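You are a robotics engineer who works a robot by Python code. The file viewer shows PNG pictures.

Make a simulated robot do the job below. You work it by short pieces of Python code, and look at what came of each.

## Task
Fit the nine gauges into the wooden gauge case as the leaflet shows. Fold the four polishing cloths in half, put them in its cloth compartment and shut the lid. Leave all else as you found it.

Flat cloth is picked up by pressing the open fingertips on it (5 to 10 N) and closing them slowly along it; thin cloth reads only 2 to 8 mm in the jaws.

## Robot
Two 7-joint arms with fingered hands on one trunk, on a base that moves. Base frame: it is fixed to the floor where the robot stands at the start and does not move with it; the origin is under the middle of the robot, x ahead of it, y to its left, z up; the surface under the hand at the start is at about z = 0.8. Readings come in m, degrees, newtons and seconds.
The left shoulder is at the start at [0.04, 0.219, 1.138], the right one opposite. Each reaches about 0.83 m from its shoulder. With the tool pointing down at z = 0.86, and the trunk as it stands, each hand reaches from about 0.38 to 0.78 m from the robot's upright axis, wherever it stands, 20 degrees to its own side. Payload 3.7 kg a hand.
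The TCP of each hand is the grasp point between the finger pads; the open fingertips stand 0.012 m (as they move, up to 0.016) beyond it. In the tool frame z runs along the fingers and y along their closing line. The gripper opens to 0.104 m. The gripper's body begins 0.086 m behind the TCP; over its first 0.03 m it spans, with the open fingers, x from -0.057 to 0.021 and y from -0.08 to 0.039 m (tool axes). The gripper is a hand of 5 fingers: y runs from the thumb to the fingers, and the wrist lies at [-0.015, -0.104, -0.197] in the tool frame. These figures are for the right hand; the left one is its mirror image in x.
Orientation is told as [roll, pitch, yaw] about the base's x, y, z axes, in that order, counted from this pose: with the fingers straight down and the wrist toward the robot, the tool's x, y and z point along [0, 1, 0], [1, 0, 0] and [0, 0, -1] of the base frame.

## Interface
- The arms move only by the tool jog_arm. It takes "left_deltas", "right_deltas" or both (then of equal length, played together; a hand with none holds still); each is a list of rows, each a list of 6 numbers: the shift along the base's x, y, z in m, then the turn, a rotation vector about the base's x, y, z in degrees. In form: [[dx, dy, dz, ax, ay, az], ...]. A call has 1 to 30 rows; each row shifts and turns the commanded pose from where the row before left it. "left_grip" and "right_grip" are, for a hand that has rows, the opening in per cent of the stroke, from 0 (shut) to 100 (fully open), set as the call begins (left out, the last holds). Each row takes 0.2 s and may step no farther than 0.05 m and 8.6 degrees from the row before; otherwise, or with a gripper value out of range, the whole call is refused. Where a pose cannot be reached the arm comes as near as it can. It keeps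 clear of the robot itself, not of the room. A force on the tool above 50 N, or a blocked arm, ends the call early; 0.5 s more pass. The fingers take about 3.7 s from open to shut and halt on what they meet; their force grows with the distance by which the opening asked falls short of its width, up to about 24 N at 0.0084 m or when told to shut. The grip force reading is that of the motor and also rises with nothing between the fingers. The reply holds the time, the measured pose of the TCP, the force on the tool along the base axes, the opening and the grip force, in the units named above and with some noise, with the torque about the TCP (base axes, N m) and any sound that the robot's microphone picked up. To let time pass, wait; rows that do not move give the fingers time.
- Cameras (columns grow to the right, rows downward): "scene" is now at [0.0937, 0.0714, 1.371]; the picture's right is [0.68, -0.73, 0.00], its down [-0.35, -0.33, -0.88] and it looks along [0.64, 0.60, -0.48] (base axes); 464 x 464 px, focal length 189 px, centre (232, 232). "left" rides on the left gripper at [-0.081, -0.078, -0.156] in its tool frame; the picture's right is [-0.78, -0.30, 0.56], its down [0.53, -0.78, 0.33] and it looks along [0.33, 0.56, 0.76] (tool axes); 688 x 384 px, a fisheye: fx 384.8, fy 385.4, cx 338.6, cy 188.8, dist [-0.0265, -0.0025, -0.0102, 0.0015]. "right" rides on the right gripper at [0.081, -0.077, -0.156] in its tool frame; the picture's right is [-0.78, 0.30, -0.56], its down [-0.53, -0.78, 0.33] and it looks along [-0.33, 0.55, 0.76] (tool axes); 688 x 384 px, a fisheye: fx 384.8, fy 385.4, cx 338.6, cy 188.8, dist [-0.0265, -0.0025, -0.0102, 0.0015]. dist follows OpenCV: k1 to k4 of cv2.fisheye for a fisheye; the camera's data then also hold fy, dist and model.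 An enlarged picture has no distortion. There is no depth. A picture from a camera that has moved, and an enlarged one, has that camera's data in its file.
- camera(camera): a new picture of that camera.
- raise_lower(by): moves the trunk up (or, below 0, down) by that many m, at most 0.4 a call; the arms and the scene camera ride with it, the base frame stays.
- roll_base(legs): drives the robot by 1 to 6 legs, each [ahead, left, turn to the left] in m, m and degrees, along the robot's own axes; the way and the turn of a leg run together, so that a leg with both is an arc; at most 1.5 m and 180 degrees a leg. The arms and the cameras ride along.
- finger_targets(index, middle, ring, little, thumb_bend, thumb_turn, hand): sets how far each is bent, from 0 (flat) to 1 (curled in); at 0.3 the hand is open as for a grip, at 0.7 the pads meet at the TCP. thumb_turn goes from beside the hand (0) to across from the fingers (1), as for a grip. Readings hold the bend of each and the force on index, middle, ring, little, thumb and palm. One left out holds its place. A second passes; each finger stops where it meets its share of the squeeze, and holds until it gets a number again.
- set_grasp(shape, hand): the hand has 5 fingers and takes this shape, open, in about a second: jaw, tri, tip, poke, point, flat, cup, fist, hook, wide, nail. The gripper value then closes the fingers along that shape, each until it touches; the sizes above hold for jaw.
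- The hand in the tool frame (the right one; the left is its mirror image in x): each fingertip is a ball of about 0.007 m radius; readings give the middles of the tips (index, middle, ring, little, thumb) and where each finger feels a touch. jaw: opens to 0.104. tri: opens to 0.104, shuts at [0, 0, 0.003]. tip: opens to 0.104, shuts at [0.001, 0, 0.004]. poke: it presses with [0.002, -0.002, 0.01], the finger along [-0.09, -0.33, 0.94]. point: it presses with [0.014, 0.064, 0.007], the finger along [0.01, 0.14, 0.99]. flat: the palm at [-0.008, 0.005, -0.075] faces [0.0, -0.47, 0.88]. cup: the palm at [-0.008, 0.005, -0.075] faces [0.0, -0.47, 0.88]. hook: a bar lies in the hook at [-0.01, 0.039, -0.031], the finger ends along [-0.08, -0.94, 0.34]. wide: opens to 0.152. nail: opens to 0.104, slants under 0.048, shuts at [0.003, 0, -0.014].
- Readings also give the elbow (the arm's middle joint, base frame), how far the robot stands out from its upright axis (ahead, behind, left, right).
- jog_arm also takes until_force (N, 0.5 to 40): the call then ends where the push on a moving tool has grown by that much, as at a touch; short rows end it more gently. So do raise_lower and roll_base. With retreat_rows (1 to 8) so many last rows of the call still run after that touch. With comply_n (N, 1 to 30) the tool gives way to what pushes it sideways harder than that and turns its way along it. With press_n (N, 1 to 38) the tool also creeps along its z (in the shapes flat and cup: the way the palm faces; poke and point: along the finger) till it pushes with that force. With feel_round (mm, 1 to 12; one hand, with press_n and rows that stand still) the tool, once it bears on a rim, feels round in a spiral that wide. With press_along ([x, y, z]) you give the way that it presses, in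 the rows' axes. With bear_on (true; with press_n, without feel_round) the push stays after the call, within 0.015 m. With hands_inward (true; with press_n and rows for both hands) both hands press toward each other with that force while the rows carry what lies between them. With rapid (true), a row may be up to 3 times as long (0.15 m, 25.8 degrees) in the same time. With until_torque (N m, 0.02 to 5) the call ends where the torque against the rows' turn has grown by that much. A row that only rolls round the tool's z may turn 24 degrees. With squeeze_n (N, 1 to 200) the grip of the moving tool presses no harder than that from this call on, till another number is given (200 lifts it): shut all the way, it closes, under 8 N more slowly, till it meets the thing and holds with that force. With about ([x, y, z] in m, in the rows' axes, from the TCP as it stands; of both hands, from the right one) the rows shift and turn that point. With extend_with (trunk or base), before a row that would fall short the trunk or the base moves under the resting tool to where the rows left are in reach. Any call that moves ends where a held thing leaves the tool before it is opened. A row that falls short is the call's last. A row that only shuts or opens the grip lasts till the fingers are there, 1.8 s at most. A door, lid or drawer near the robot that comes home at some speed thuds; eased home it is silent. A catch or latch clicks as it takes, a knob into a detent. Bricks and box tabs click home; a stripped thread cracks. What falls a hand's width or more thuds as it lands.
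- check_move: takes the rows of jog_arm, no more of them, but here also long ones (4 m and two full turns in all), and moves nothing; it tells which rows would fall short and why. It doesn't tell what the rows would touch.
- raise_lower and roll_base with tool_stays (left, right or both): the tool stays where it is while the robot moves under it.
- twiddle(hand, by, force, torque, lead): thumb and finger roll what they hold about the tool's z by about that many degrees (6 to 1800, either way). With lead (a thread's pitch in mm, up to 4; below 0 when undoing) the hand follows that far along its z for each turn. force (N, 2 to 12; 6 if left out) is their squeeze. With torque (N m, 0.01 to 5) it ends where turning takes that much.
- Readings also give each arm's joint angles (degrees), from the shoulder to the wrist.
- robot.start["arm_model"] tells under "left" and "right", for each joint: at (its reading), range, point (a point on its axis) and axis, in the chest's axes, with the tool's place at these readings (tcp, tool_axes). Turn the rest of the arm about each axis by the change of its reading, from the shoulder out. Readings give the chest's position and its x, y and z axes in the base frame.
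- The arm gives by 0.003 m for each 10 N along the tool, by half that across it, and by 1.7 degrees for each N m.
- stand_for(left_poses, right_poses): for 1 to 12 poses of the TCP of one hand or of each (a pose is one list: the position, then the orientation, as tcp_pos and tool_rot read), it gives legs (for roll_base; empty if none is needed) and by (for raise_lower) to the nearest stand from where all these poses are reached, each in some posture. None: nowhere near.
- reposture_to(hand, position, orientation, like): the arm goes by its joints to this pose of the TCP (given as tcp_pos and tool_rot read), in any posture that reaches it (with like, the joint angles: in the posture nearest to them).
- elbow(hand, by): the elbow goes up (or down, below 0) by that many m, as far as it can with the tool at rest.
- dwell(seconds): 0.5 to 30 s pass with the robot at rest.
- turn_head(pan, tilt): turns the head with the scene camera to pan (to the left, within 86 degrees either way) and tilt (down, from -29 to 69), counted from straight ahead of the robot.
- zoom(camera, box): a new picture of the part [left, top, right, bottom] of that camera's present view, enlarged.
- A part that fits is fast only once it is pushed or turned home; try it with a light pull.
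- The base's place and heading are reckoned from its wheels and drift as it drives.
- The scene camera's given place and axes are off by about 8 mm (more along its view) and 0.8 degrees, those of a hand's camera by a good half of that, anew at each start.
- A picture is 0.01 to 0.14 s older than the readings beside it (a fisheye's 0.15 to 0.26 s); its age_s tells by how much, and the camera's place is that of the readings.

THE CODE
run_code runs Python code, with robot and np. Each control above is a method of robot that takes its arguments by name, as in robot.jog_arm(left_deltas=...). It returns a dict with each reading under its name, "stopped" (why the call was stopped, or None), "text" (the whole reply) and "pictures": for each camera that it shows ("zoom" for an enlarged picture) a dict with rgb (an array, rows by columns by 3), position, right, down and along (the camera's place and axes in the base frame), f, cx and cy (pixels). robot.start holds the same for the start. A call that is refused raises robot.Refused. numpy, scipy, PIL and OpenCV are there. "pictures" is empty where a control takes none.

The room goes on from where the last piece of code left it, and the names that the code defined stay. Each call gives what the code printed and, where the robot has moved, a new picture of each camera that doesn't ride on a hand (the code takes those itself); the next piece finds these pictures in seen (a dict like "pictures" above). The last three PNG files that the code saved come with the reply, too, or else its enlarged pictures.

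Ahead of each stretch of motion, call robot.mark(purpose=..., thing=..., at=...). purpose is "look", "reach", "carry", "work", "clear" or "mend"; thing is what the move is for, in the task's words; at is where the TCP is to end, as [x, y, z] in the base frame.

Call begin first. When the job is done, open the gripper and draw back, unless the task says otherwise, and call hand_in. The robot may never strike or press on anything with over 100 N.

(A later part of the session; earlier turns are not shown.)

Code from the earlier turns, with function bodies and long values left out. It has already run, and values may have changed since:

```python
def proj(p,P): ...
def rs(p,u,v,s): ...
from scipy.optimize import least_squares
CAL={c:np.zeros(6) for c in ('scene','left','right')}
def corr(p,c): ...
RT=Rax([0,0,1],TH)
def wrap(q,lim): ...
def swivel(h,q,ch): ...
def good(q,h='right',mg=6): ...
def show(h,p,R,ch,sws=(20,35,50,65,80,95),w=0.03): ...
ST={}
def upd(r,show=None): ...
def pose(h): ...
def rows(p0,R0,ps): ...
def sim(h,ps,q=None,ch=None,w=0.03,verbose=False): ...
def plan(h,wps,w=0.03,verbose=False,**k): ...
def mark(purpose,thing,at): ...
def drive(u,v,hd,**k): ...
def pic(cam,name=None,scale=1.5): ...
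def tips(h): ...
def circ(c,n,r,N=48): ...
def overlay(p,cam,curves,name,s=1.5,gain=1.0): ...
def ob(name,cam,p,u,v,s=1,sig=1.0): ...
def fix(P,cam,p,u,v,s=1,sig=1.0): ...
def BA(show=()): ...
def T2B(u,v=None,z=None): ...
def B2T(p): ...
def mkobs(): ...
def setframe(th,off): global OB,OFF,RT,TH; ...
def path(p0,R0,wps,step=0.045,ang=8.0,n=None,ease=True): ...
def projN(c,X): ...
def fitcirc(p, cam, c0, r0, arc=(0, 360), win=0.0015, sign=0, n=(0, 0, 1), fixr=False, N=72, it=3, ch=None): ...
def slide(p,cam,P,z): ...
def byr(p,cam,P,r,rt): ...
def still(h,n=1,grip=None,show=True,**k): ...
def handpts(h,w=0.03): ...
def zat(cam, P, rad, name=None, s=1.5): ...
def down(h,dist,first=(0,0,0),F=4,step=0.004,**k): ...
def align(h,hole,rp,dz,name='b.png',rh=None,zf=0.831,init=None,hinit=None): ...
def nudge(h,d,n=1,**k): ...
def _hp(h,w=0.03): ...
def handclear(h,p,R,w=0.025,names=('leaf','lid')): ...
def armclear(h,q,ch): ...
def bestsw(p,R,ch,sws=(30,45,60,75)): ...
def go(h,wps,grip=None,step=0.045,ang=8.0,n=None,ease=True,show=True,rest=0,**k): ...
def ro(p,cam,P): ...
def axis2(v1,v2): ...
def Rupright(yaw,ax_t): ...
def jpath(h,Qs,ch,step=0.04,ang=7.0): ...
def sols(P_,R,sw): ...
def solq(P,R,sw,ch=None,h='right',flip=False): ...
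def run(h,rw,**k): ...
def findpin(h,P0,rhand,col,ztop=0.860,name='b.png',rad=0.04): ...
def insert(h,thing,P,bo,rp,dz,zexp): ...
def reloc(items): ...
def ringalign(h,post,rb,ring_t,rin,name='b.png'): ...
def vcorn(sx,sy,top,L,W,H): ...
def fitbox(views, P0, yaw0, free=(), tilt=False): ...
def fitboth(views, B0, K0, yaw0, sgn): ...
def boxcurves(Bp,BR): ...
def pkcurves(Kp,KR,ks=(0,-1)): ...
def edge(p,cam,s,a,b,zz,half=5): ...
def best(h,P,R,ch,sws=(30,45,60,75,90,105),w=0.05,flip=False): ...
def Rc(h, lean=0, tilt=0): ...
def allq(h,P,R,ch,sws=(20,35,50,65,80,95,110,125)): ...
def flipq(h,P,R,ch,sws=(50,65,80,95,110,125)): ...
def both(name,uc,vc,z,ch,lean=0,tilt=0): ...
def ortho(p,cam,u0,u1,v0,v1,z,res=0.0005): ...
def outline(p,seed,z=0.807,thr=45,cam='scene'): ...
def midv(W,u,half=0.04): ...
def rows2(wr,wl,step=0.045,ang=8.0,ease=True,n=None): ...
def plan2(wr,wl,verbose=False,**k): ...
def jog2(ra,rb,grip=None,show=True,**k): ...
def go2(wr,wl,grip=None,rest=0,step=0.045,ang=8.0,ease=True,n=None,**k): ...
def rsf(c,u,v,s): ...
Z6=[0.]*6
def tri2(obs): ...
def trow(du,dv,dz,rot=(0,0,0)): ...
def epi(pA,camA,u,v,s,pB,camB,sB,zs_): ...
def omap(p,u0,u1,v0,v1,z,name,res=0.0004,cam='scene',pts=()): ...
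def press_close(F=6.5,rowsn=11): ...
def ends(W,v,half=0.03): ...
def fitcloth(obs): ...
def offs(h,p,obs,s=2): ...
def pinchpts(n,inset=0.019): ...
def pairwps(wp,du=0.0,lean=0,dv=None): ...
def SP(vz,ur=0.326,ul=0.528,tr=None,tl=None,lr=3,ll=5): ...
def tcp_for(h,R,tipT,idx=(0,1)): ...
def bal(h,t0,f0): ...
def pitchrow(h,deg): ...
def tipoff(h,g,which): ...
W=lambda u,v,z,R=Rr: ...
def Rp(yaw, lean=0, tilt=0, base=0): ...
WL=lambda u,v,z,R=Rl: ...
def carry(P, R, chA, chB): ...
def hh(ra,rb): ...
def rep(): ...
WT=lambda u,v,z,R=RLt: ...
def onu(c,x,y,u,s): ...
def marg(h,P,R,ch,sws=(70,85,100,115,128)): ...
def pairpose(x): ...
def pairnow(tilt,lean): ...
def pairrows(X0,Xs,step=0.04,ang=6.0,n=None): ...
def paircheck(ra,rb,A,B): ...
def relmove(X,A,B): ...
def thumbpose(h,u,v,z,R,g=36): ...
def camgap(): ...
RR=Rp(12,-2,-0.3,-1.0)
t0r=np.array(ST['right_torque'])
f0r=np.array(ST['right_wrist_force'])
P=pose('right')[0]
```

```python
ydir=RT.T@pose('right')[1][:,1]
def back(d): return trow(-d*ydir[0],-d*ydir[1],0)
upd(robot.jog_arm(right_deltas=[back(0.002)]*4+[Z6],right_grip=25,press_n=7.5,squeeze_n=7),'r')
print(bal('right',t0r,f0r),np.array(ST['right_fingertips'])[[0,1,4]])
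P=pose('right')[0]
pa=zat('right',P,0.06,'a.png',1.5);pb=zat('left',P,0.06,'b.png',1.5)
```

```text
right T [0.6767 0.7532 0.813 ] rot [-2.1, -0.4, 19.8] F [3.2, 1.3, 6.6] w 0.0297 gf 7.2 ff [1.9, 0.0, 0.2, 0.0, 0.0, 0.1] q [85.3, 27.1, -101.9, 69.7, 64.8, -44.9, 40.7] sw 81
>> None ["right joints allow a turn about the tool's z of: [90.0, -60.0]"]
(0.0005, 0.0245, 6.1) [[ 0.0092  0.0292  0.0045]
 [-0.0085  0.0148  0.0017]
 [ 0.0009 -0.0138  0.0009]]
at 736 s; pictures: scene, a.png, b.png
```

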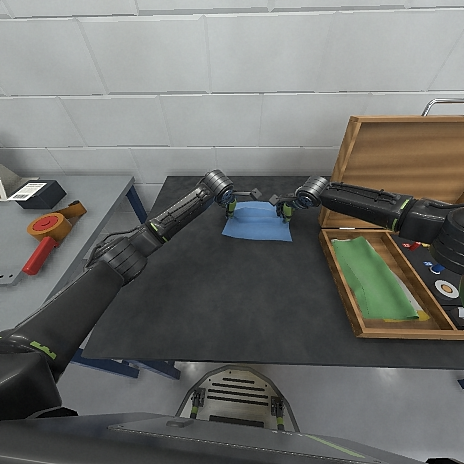

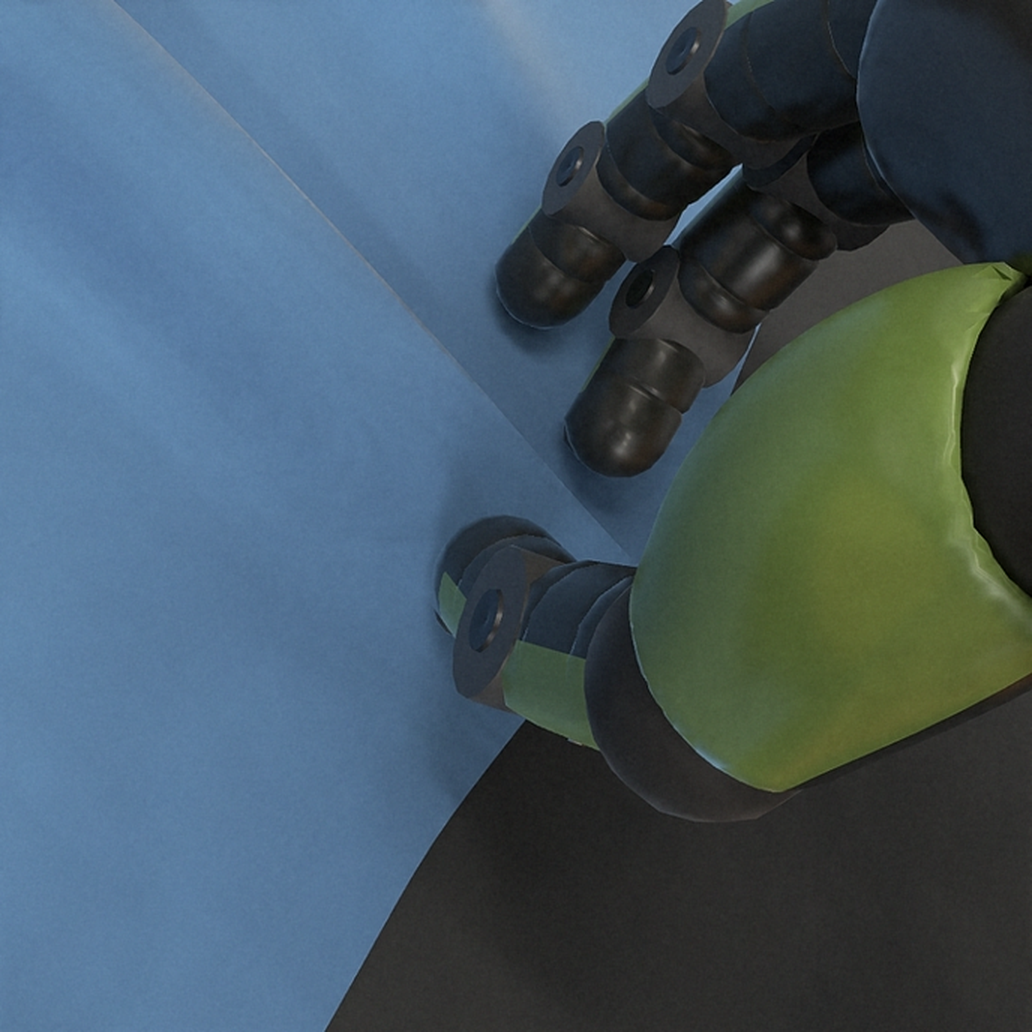

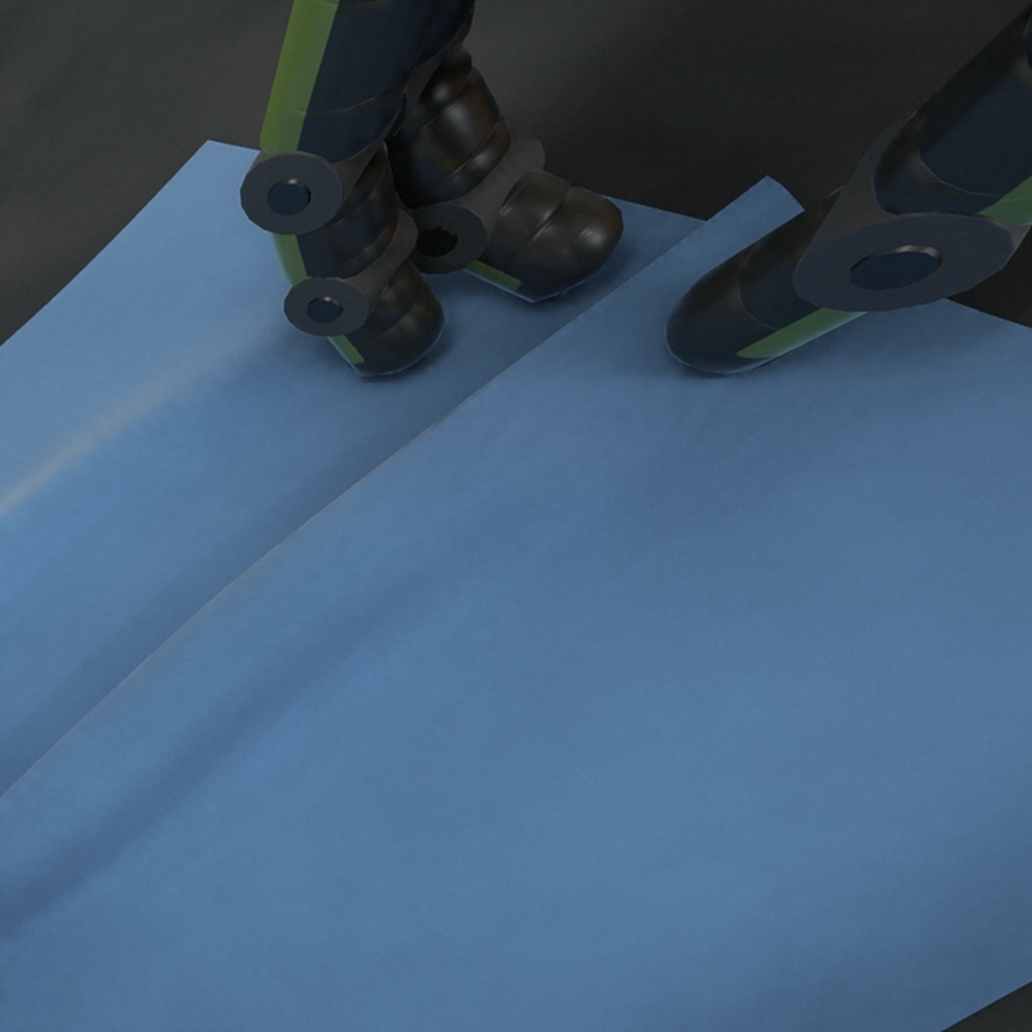

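```python
upd(robot.jog_arm(right_deltas=[pitchrow('right',-1.5)]*2+[Z6]*2,press_n=6.5),'r')
print(bal('right',t0r,f0r),np.array(ST['right_fingertips'])[[0,1,4]])
P=pose('right')[0]
pa=zat('right',P,0.05,'a.png',1.5);pb=zat('left',P,0.05,'b.png',1.5)
```

```text
right T [0.675  0.7532 0.8124] rot [-1.9, -2.8, 19.7] F [1.2, 0.5, 7.8] w 0.0221 gf 0.8 ff [0.0, 0.1, 0.1, 0.1, 0.8, 0.0] q [84.7, 28.6, -101.9, 72.4, 60.5, -43.3, 44.6] sw 81
>> None ["right joints allow a turn about the tool's z of: [90.0, -60.0]"]
(0.0032, -0.0126, 7.2) [[ 0.0087  0.023   0.0037]
 [-0.0092  0.012   0.0034]
 [ 0.0011 -0.0108  0.0007]]
at 737 s; pictures: scene, a.png, b.png
```

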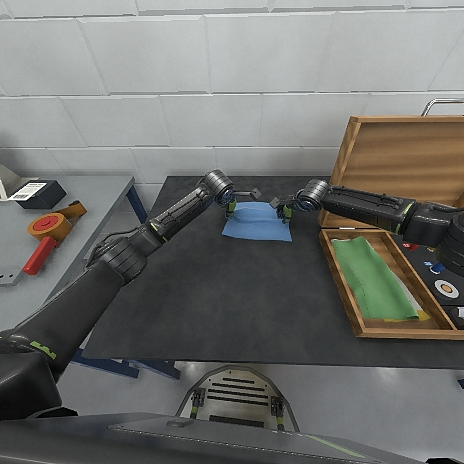

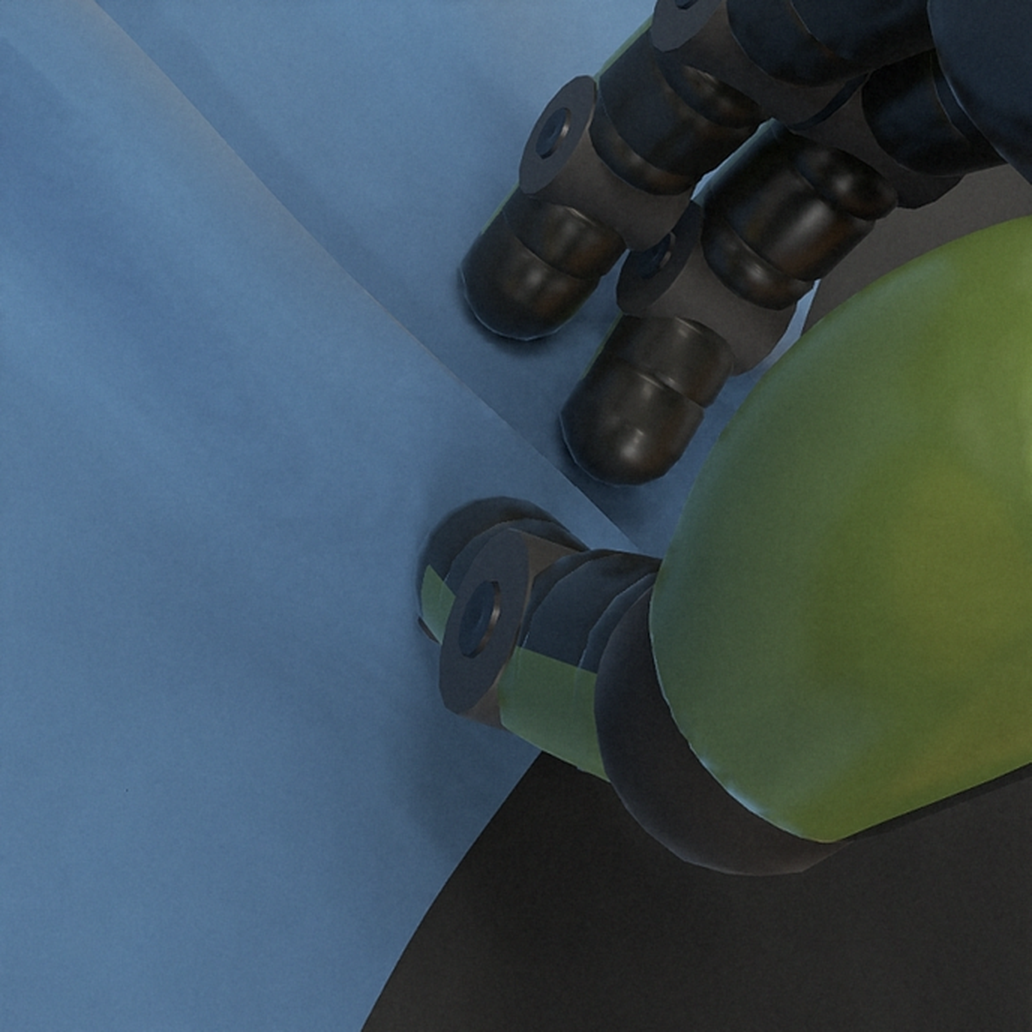

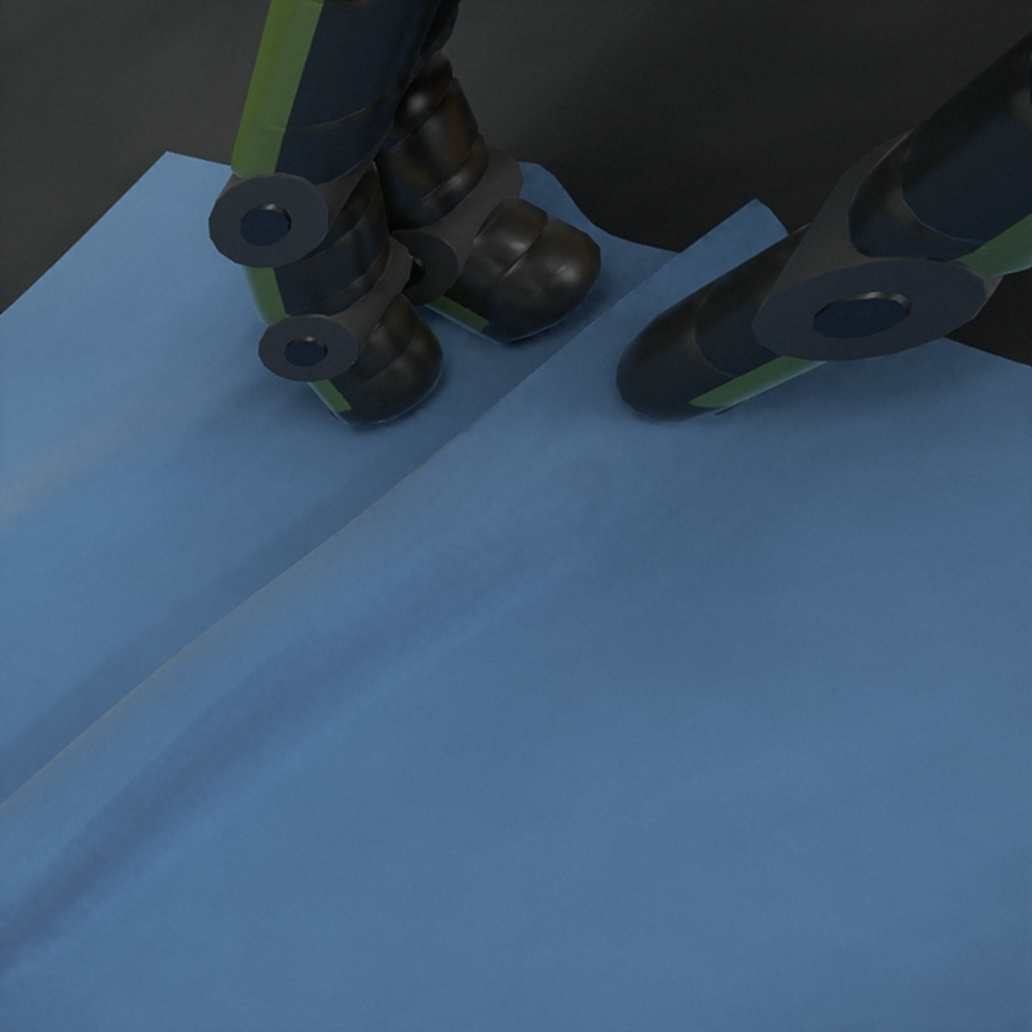

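```python
mark('mend','blue polishing cloth',T2B(0.677,0.753,0.813))
upd(robot.jog_arm(right_deltas=[pitchrow('right',0.9)]*3+[Z6]*3,right_grip=50,press_n=6,squeeze_n=16),'r')
print(bal('right',t0r,f0r),np.array(ST['right_fingertips'])[[0,1,4]])
P=pose('right')[0]
pa=zat('right',P,0.07,'a.png',1.5);pb=zat('left',P,0.08,'b.png',1.5);pc=zat('scene',T2B(0.68,0.85,0.83),0.2,'c.png',2)
```

```text
right T [0.6728 0.7518 0.8125] rot [-2.2, 0.1, 19.8] F [-0.3, 0.1, 4.5] w 0.0409 gf 8.2 ff [1.4, 0.1, 0.0, 0.0, 0.1, 0.0] q [85.2, 27.1, -101.7, 69.7, 65.1, -45.5, 40.3] sw 81
>> None ["right joints allow a turn about the tool's z of: [90.0, -60.0]"]
(-0.0032, 0.0057, 4.0) [[ 0.0076  0.0219  0.0026]
 [-0.0091  0.0249  0.0025]
 [ 0.0007 -0.0217  0.0014]]
at 739 s; pictures: scene, a.png, b.png, c.png
```

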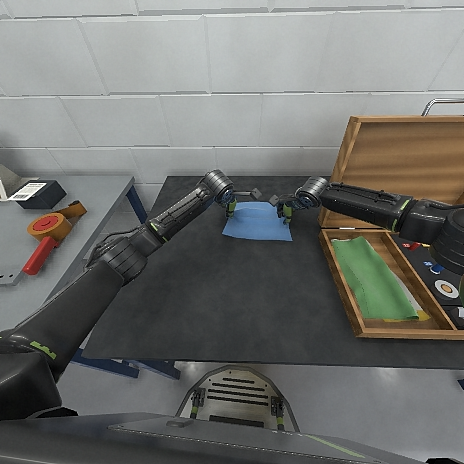

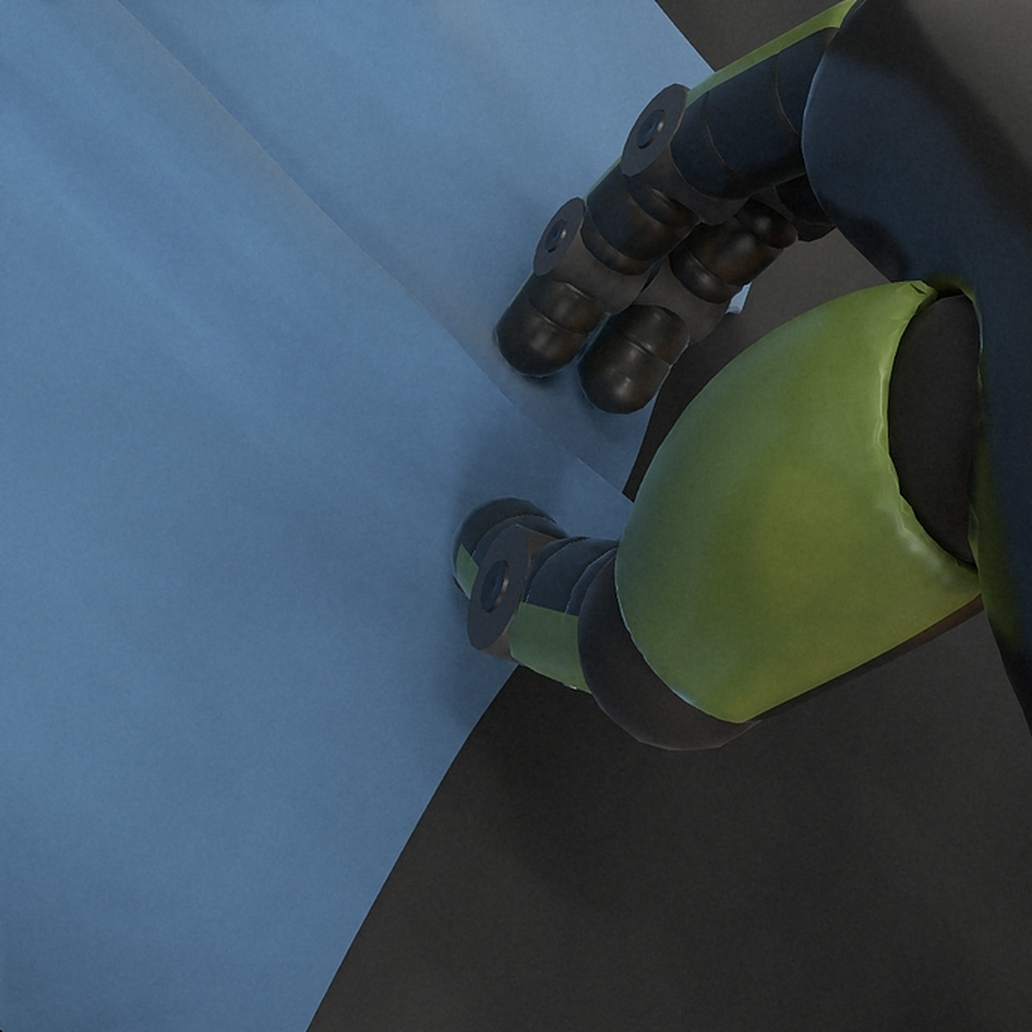

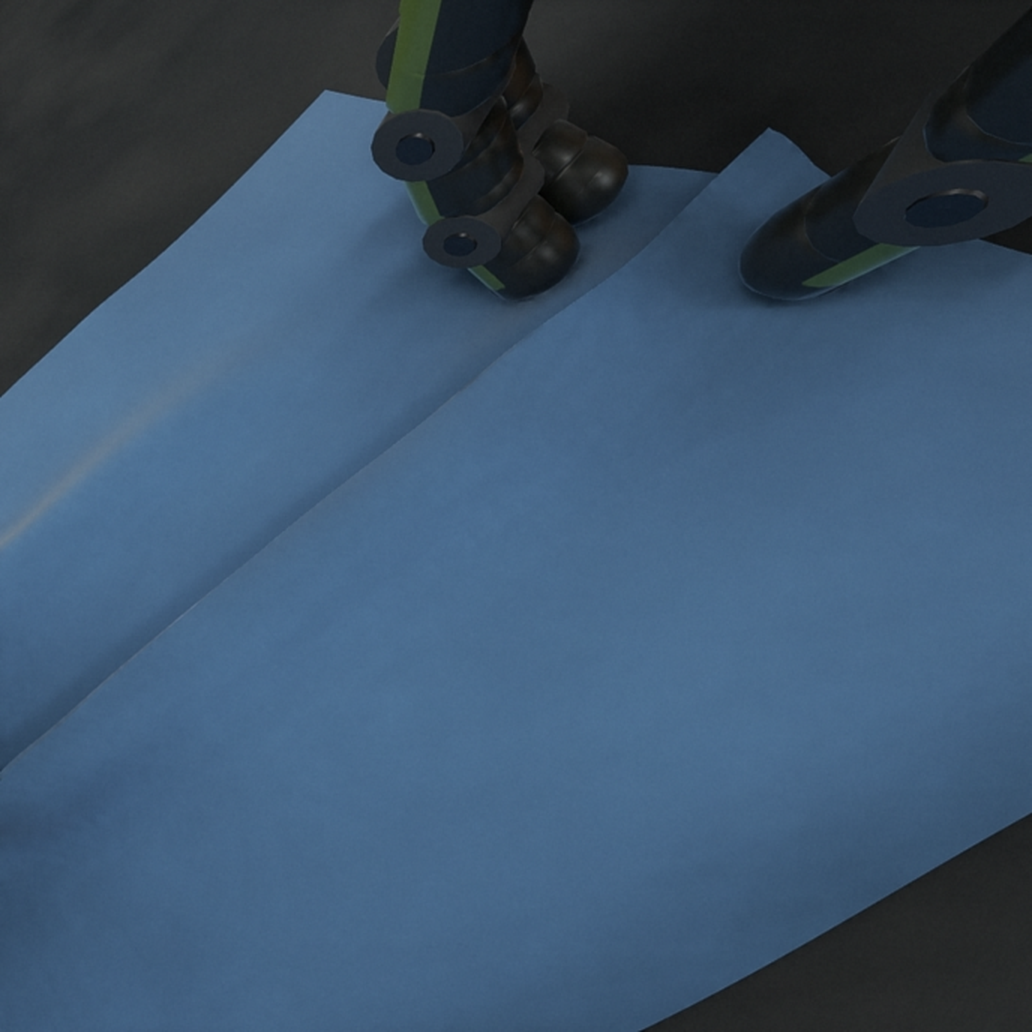

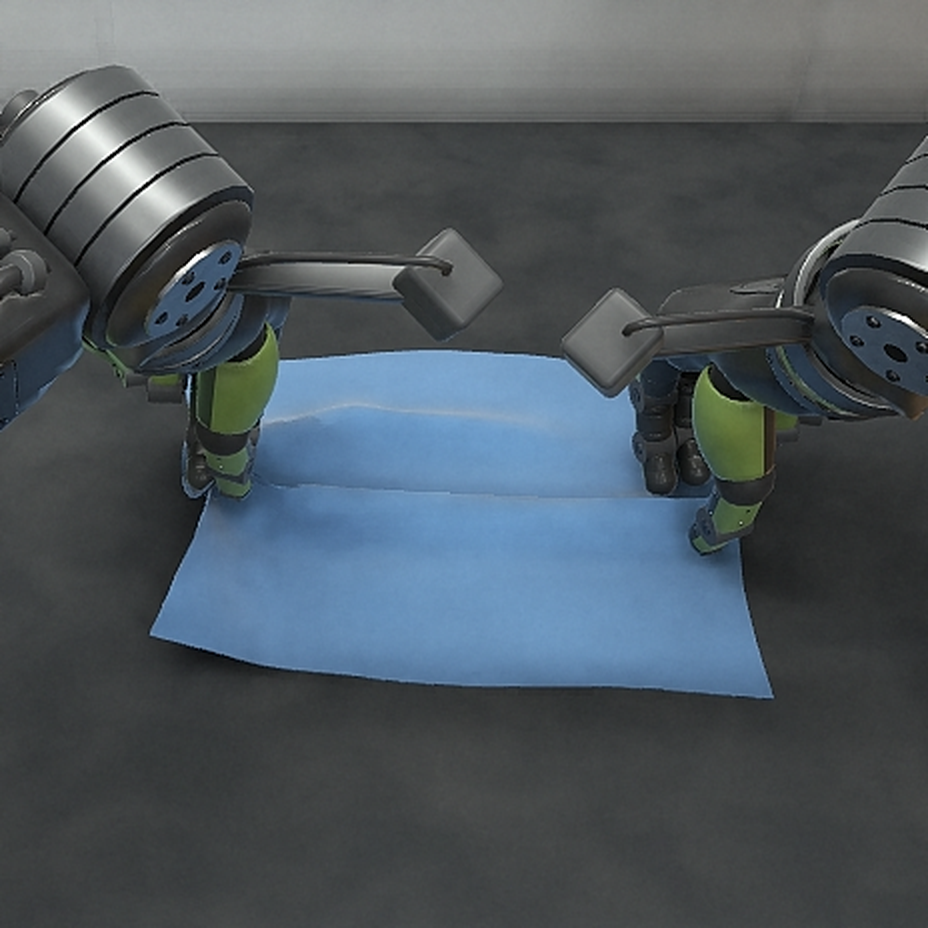

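```python
still('right',3,press_n=3)
print(bal('right',t0r,f0r),np.array(ST['right_fingertips'])[[0,1,4]],ST['right_bend'])
P=pose('right')[0]
pa=zat('right',P,0.07,'a.png',1.5);pb=zat('left',P,0.08,'b.png',1.5)
```

```text
right T [0.6753 0.7521 0.8133] rot [-2.2, -0.2, 19.8] F [1.3, -0.1, 3.5] w 0.0274 gf 0.7 ff [0.2, 0.0, 0.0, 0.0, 0.1, 0.0] q [85.3, 27.2, -101.6, 70.0, 64.7, -45.4, 40.7] sw 81
>> None ["right joints allow a turn about the tool's z of: [90.0, -60.0]"]
(0.0034, -0.0025, 3.0) [[ 0.0078  0.0204  0.0036]
 [-0.0091  0.0215  0.0039]
 [ 0.0001 -0.0175  0.0019]] [0.6, 0.59, 0.96, 0.97, 0.6, 1.0]
at 740 s; pictures: scene, a.png, b.png
```

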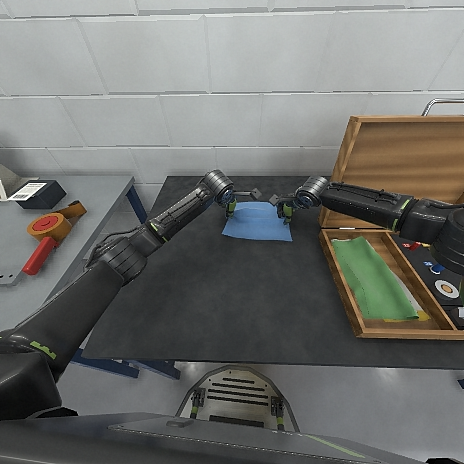

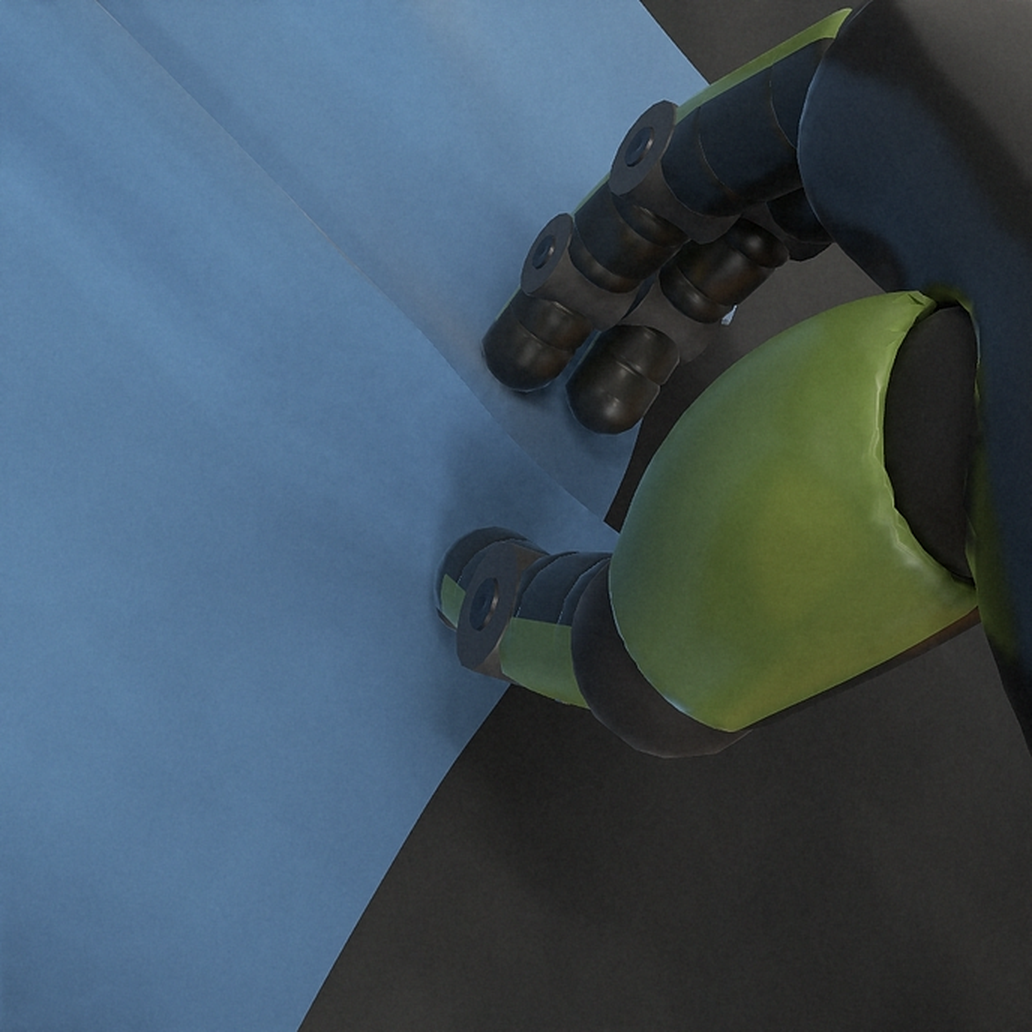

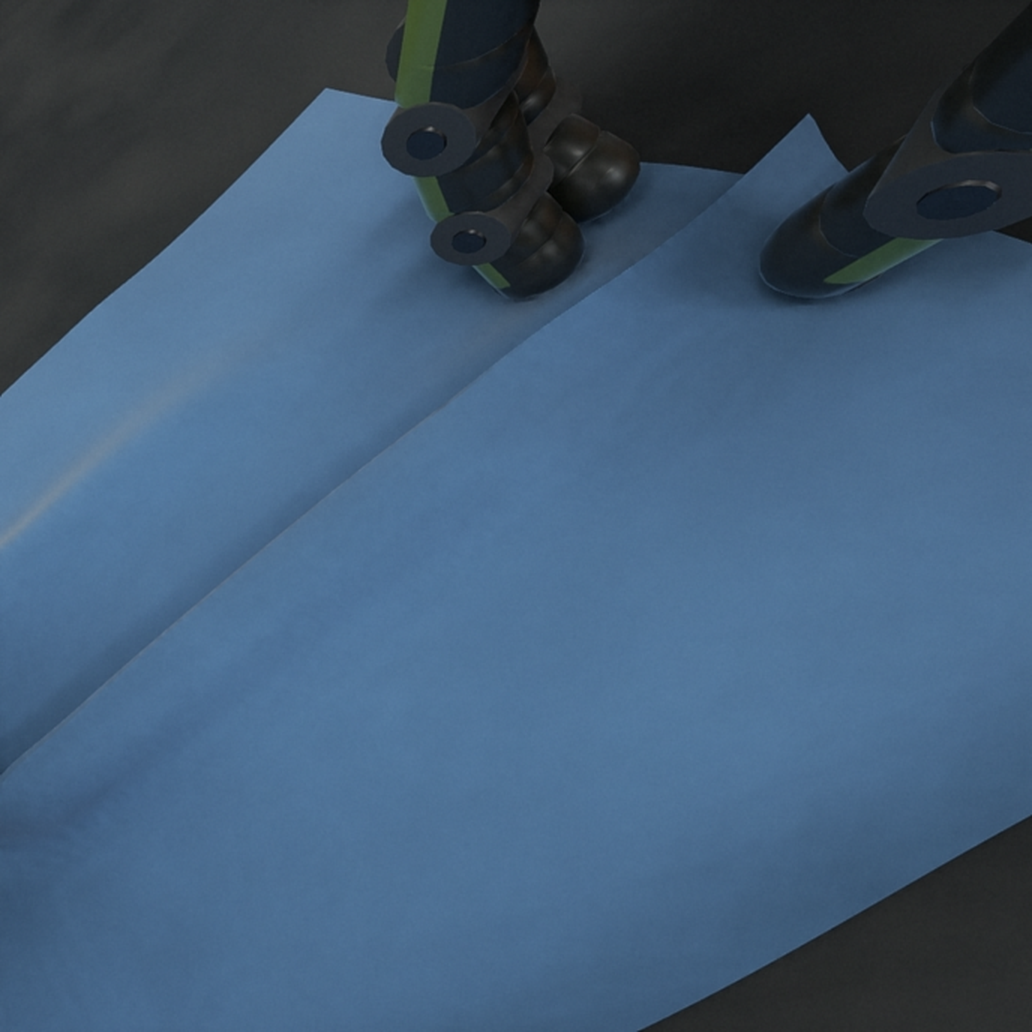

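```python
cl=corr(pb,CAL['left']);cr=corr(pa,CAL['right']);T=tips('right');P,R=pose('right')
print([((np.array(proj(cl,T[i]))+.5)*1.5).round() for i in (0,1,4)],[((np.array(proj(cr,T[i]))+.5)*1.5).round() for i in (0,1,4)])
def shiftfit(c,obs):
    def f(x):
        r=[]
        for X,(u,v) in obs:
            o,d=rs(c,u,v,1.5);r+=list(np.cross(X-(o+x),d))
        return r+list(x*0.15)
    return least_squares(f,np.zeros(3)).x
sl=shiftfit(cl,[(T[0],(545,258)),(T[1],(603,180)),(T[4],(800,258))]);sr=shiftfit(cr,[(T[0],(520,355)),(T[1],(605,398)),(T[4],(482,572))]);print(sl,sr)
def curve3(cl,sl,ptsl,cr,sr,ptsr):
    out=[];ptsr=np.array(ptsr,float);tt=np.linspace(0,len(ptsr)-1,200);Q=np.c_[np.interp(tt,range(len(ptsr)),ptsr[:,0]),np.interp(tt,range(len(ptsr)),ptsr[:,1])]
    for u,v in ptsl:
        o,d=rs(cl,u,v,1.5);o=o+sl;best=None
        for q in Q:
            o2,d2=rs(cr,q[0],q[1],1.5);o2=o2+sr;n=np.cross(d,d2);e=abs((o2-o)@n)/np.linalg.norm(n)
            if best is None or e<best[0]:
                t=np.linalg.lstsq(np.c_[d,-d2],o2-o,rcond=None)[0];best=(e,o+t[0]*d)
        out.append(best)
    return out
for e,X in curve3(cl,sl,[(300,520),(450,400),(550,320),(640,255),(745,175),(808,113)],cr,sr,[(100,0),(250,160),(400,310),(500,425),(605,520),(680,590)]): print(round(e,4),(R.T@(X-P)).round(4))
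```

```text
[array([544., 217.]), array([600., 142.]), array([842., 193.])] [array([523., 353.]), array([602., 400.]), array([489., 578.])]
[ 0.0015 -0.0002  0.0101] [-0.0003 -0.0002  0.0006]
0.0001 [ 0.0846  0.0166 -0.0154]
0.0001 [ 0.0479  0.0119 -0.007 ]
0.0 [ 0.025   0.0084 -0.0028]
0.0001 [ 0.0079  0.004  -0.0009]
0.0 [-0.0035 -0.0027 -0.0077]
0.0 [-0.0226 -0.0019 -0.0005]
at 740 s; pictures: none, as the robot has not moved
```

```python
mark('work','blue polishing cloth',T2B(0.672,0.752,0.813))
upd(robot.jog_arm(right_deltas=[list(np.array(back(0.0012))+pitchrow('right',-0.4))]*3+[Z6],right_grip=9,press_n=4.5,squeeze_n=7.5),'r')
print(bal('right',t0r,f0r),np.array(ST['right_fingertips'])[[0,1,4]])
P=pose('right')[0]
pa=zat('right',P,0.05,'a.png',1.5);pb=zat('left',P,0.05,'b.png',1.5)
```

```text
right T [0.6717 0.752  0.8126] rot [-2.0, -1.5, 19.6] F [1.7, 0.2, 4.3] w 0.0162 gf 7.9 ff [0.1, 0.1, 0.1, 0.0, 0.0, 0.0] q [85.0, 28.5, -101.7, 72.4, 61.8, -44.7, 43.6] sw 81
>> None ["right joints allow a turn about the tool's z of: [90.0, -60.0]"]
(0.003, 0.0023, 3.7) [[ 0.0097  0.0123  0.003 ]
 [-0.0094  0.0115  0.0017]
 [ 0.0011 -0.0078  0.0002]]
at 742 s; pictures: scene, a.png, b.png
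```

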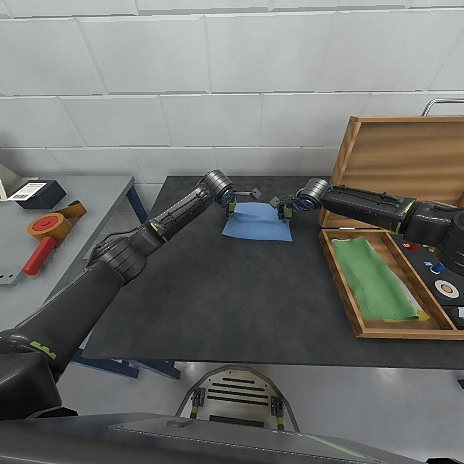

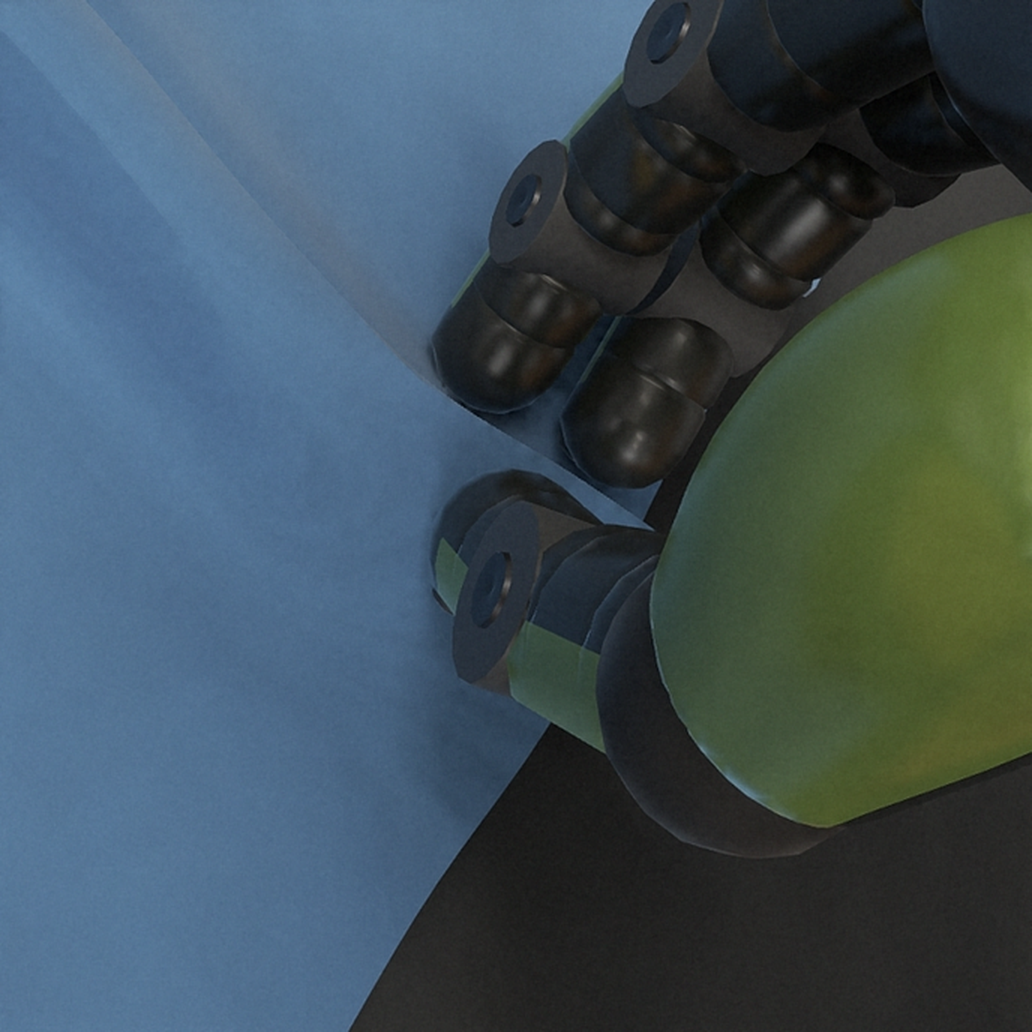

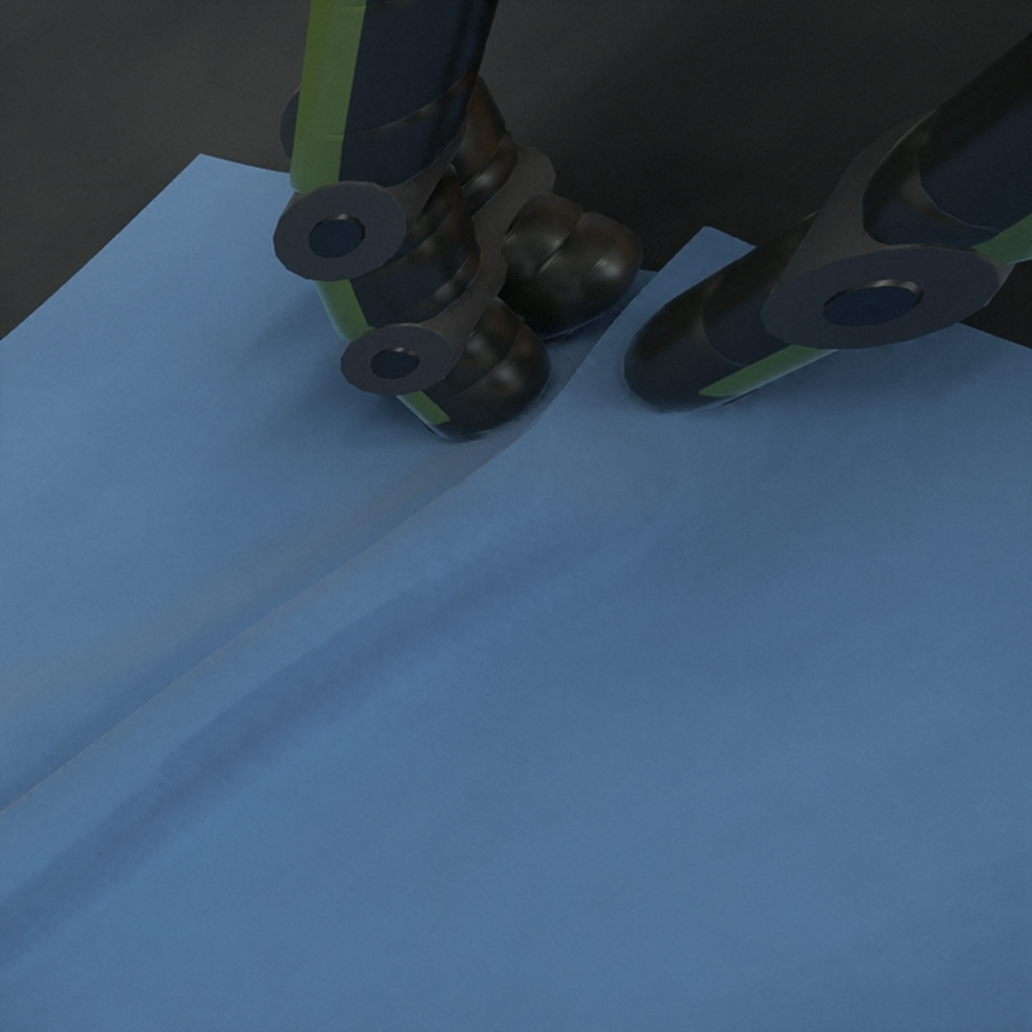

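```python
upd(robot.jog_arm(right_deltas=[Z6]*5,right_grip=0,press_n=4.5,squeeze_n=20),'r')
print(bal('right',t0r,f0r),np.array(ST['right_fingertips'])[[0,1,4]])
P=pose('right')[0]
pa=zat('right',P,0.05,'a.png',1.5);pb=zat('left',P,0.06,'b.png',1.5);pc=zat('scene',T2B(0.68,0.85,0.83),0.2,'c.png',2)
```

```text
right T [0.6705 0.7526 0.8134] rot [-2.0, -1.2, 19.6] F [-1.6, 0.1, 4.9] w 0.0056 gf 19.4 ff [0.0, 0.1, 0.0, 0.0, 0.0, 0.0] q [85.1, 28.5, -101.7, 72.5, 62.2, -45.0, 43.3] sw 81
>> None ["right joints allow a turn about the tool's z of: [90.0, -60.0]"]
(-0.0089, 0.0009, 4.4) [[ 0.0081  0.0079  0.0024]
 [-0.0098  0.0059  0.0017]
 [ 0.0011 -0.0031  0.0004]]
at 743 s; pictures: scene, a.png, b.png, c.png
```

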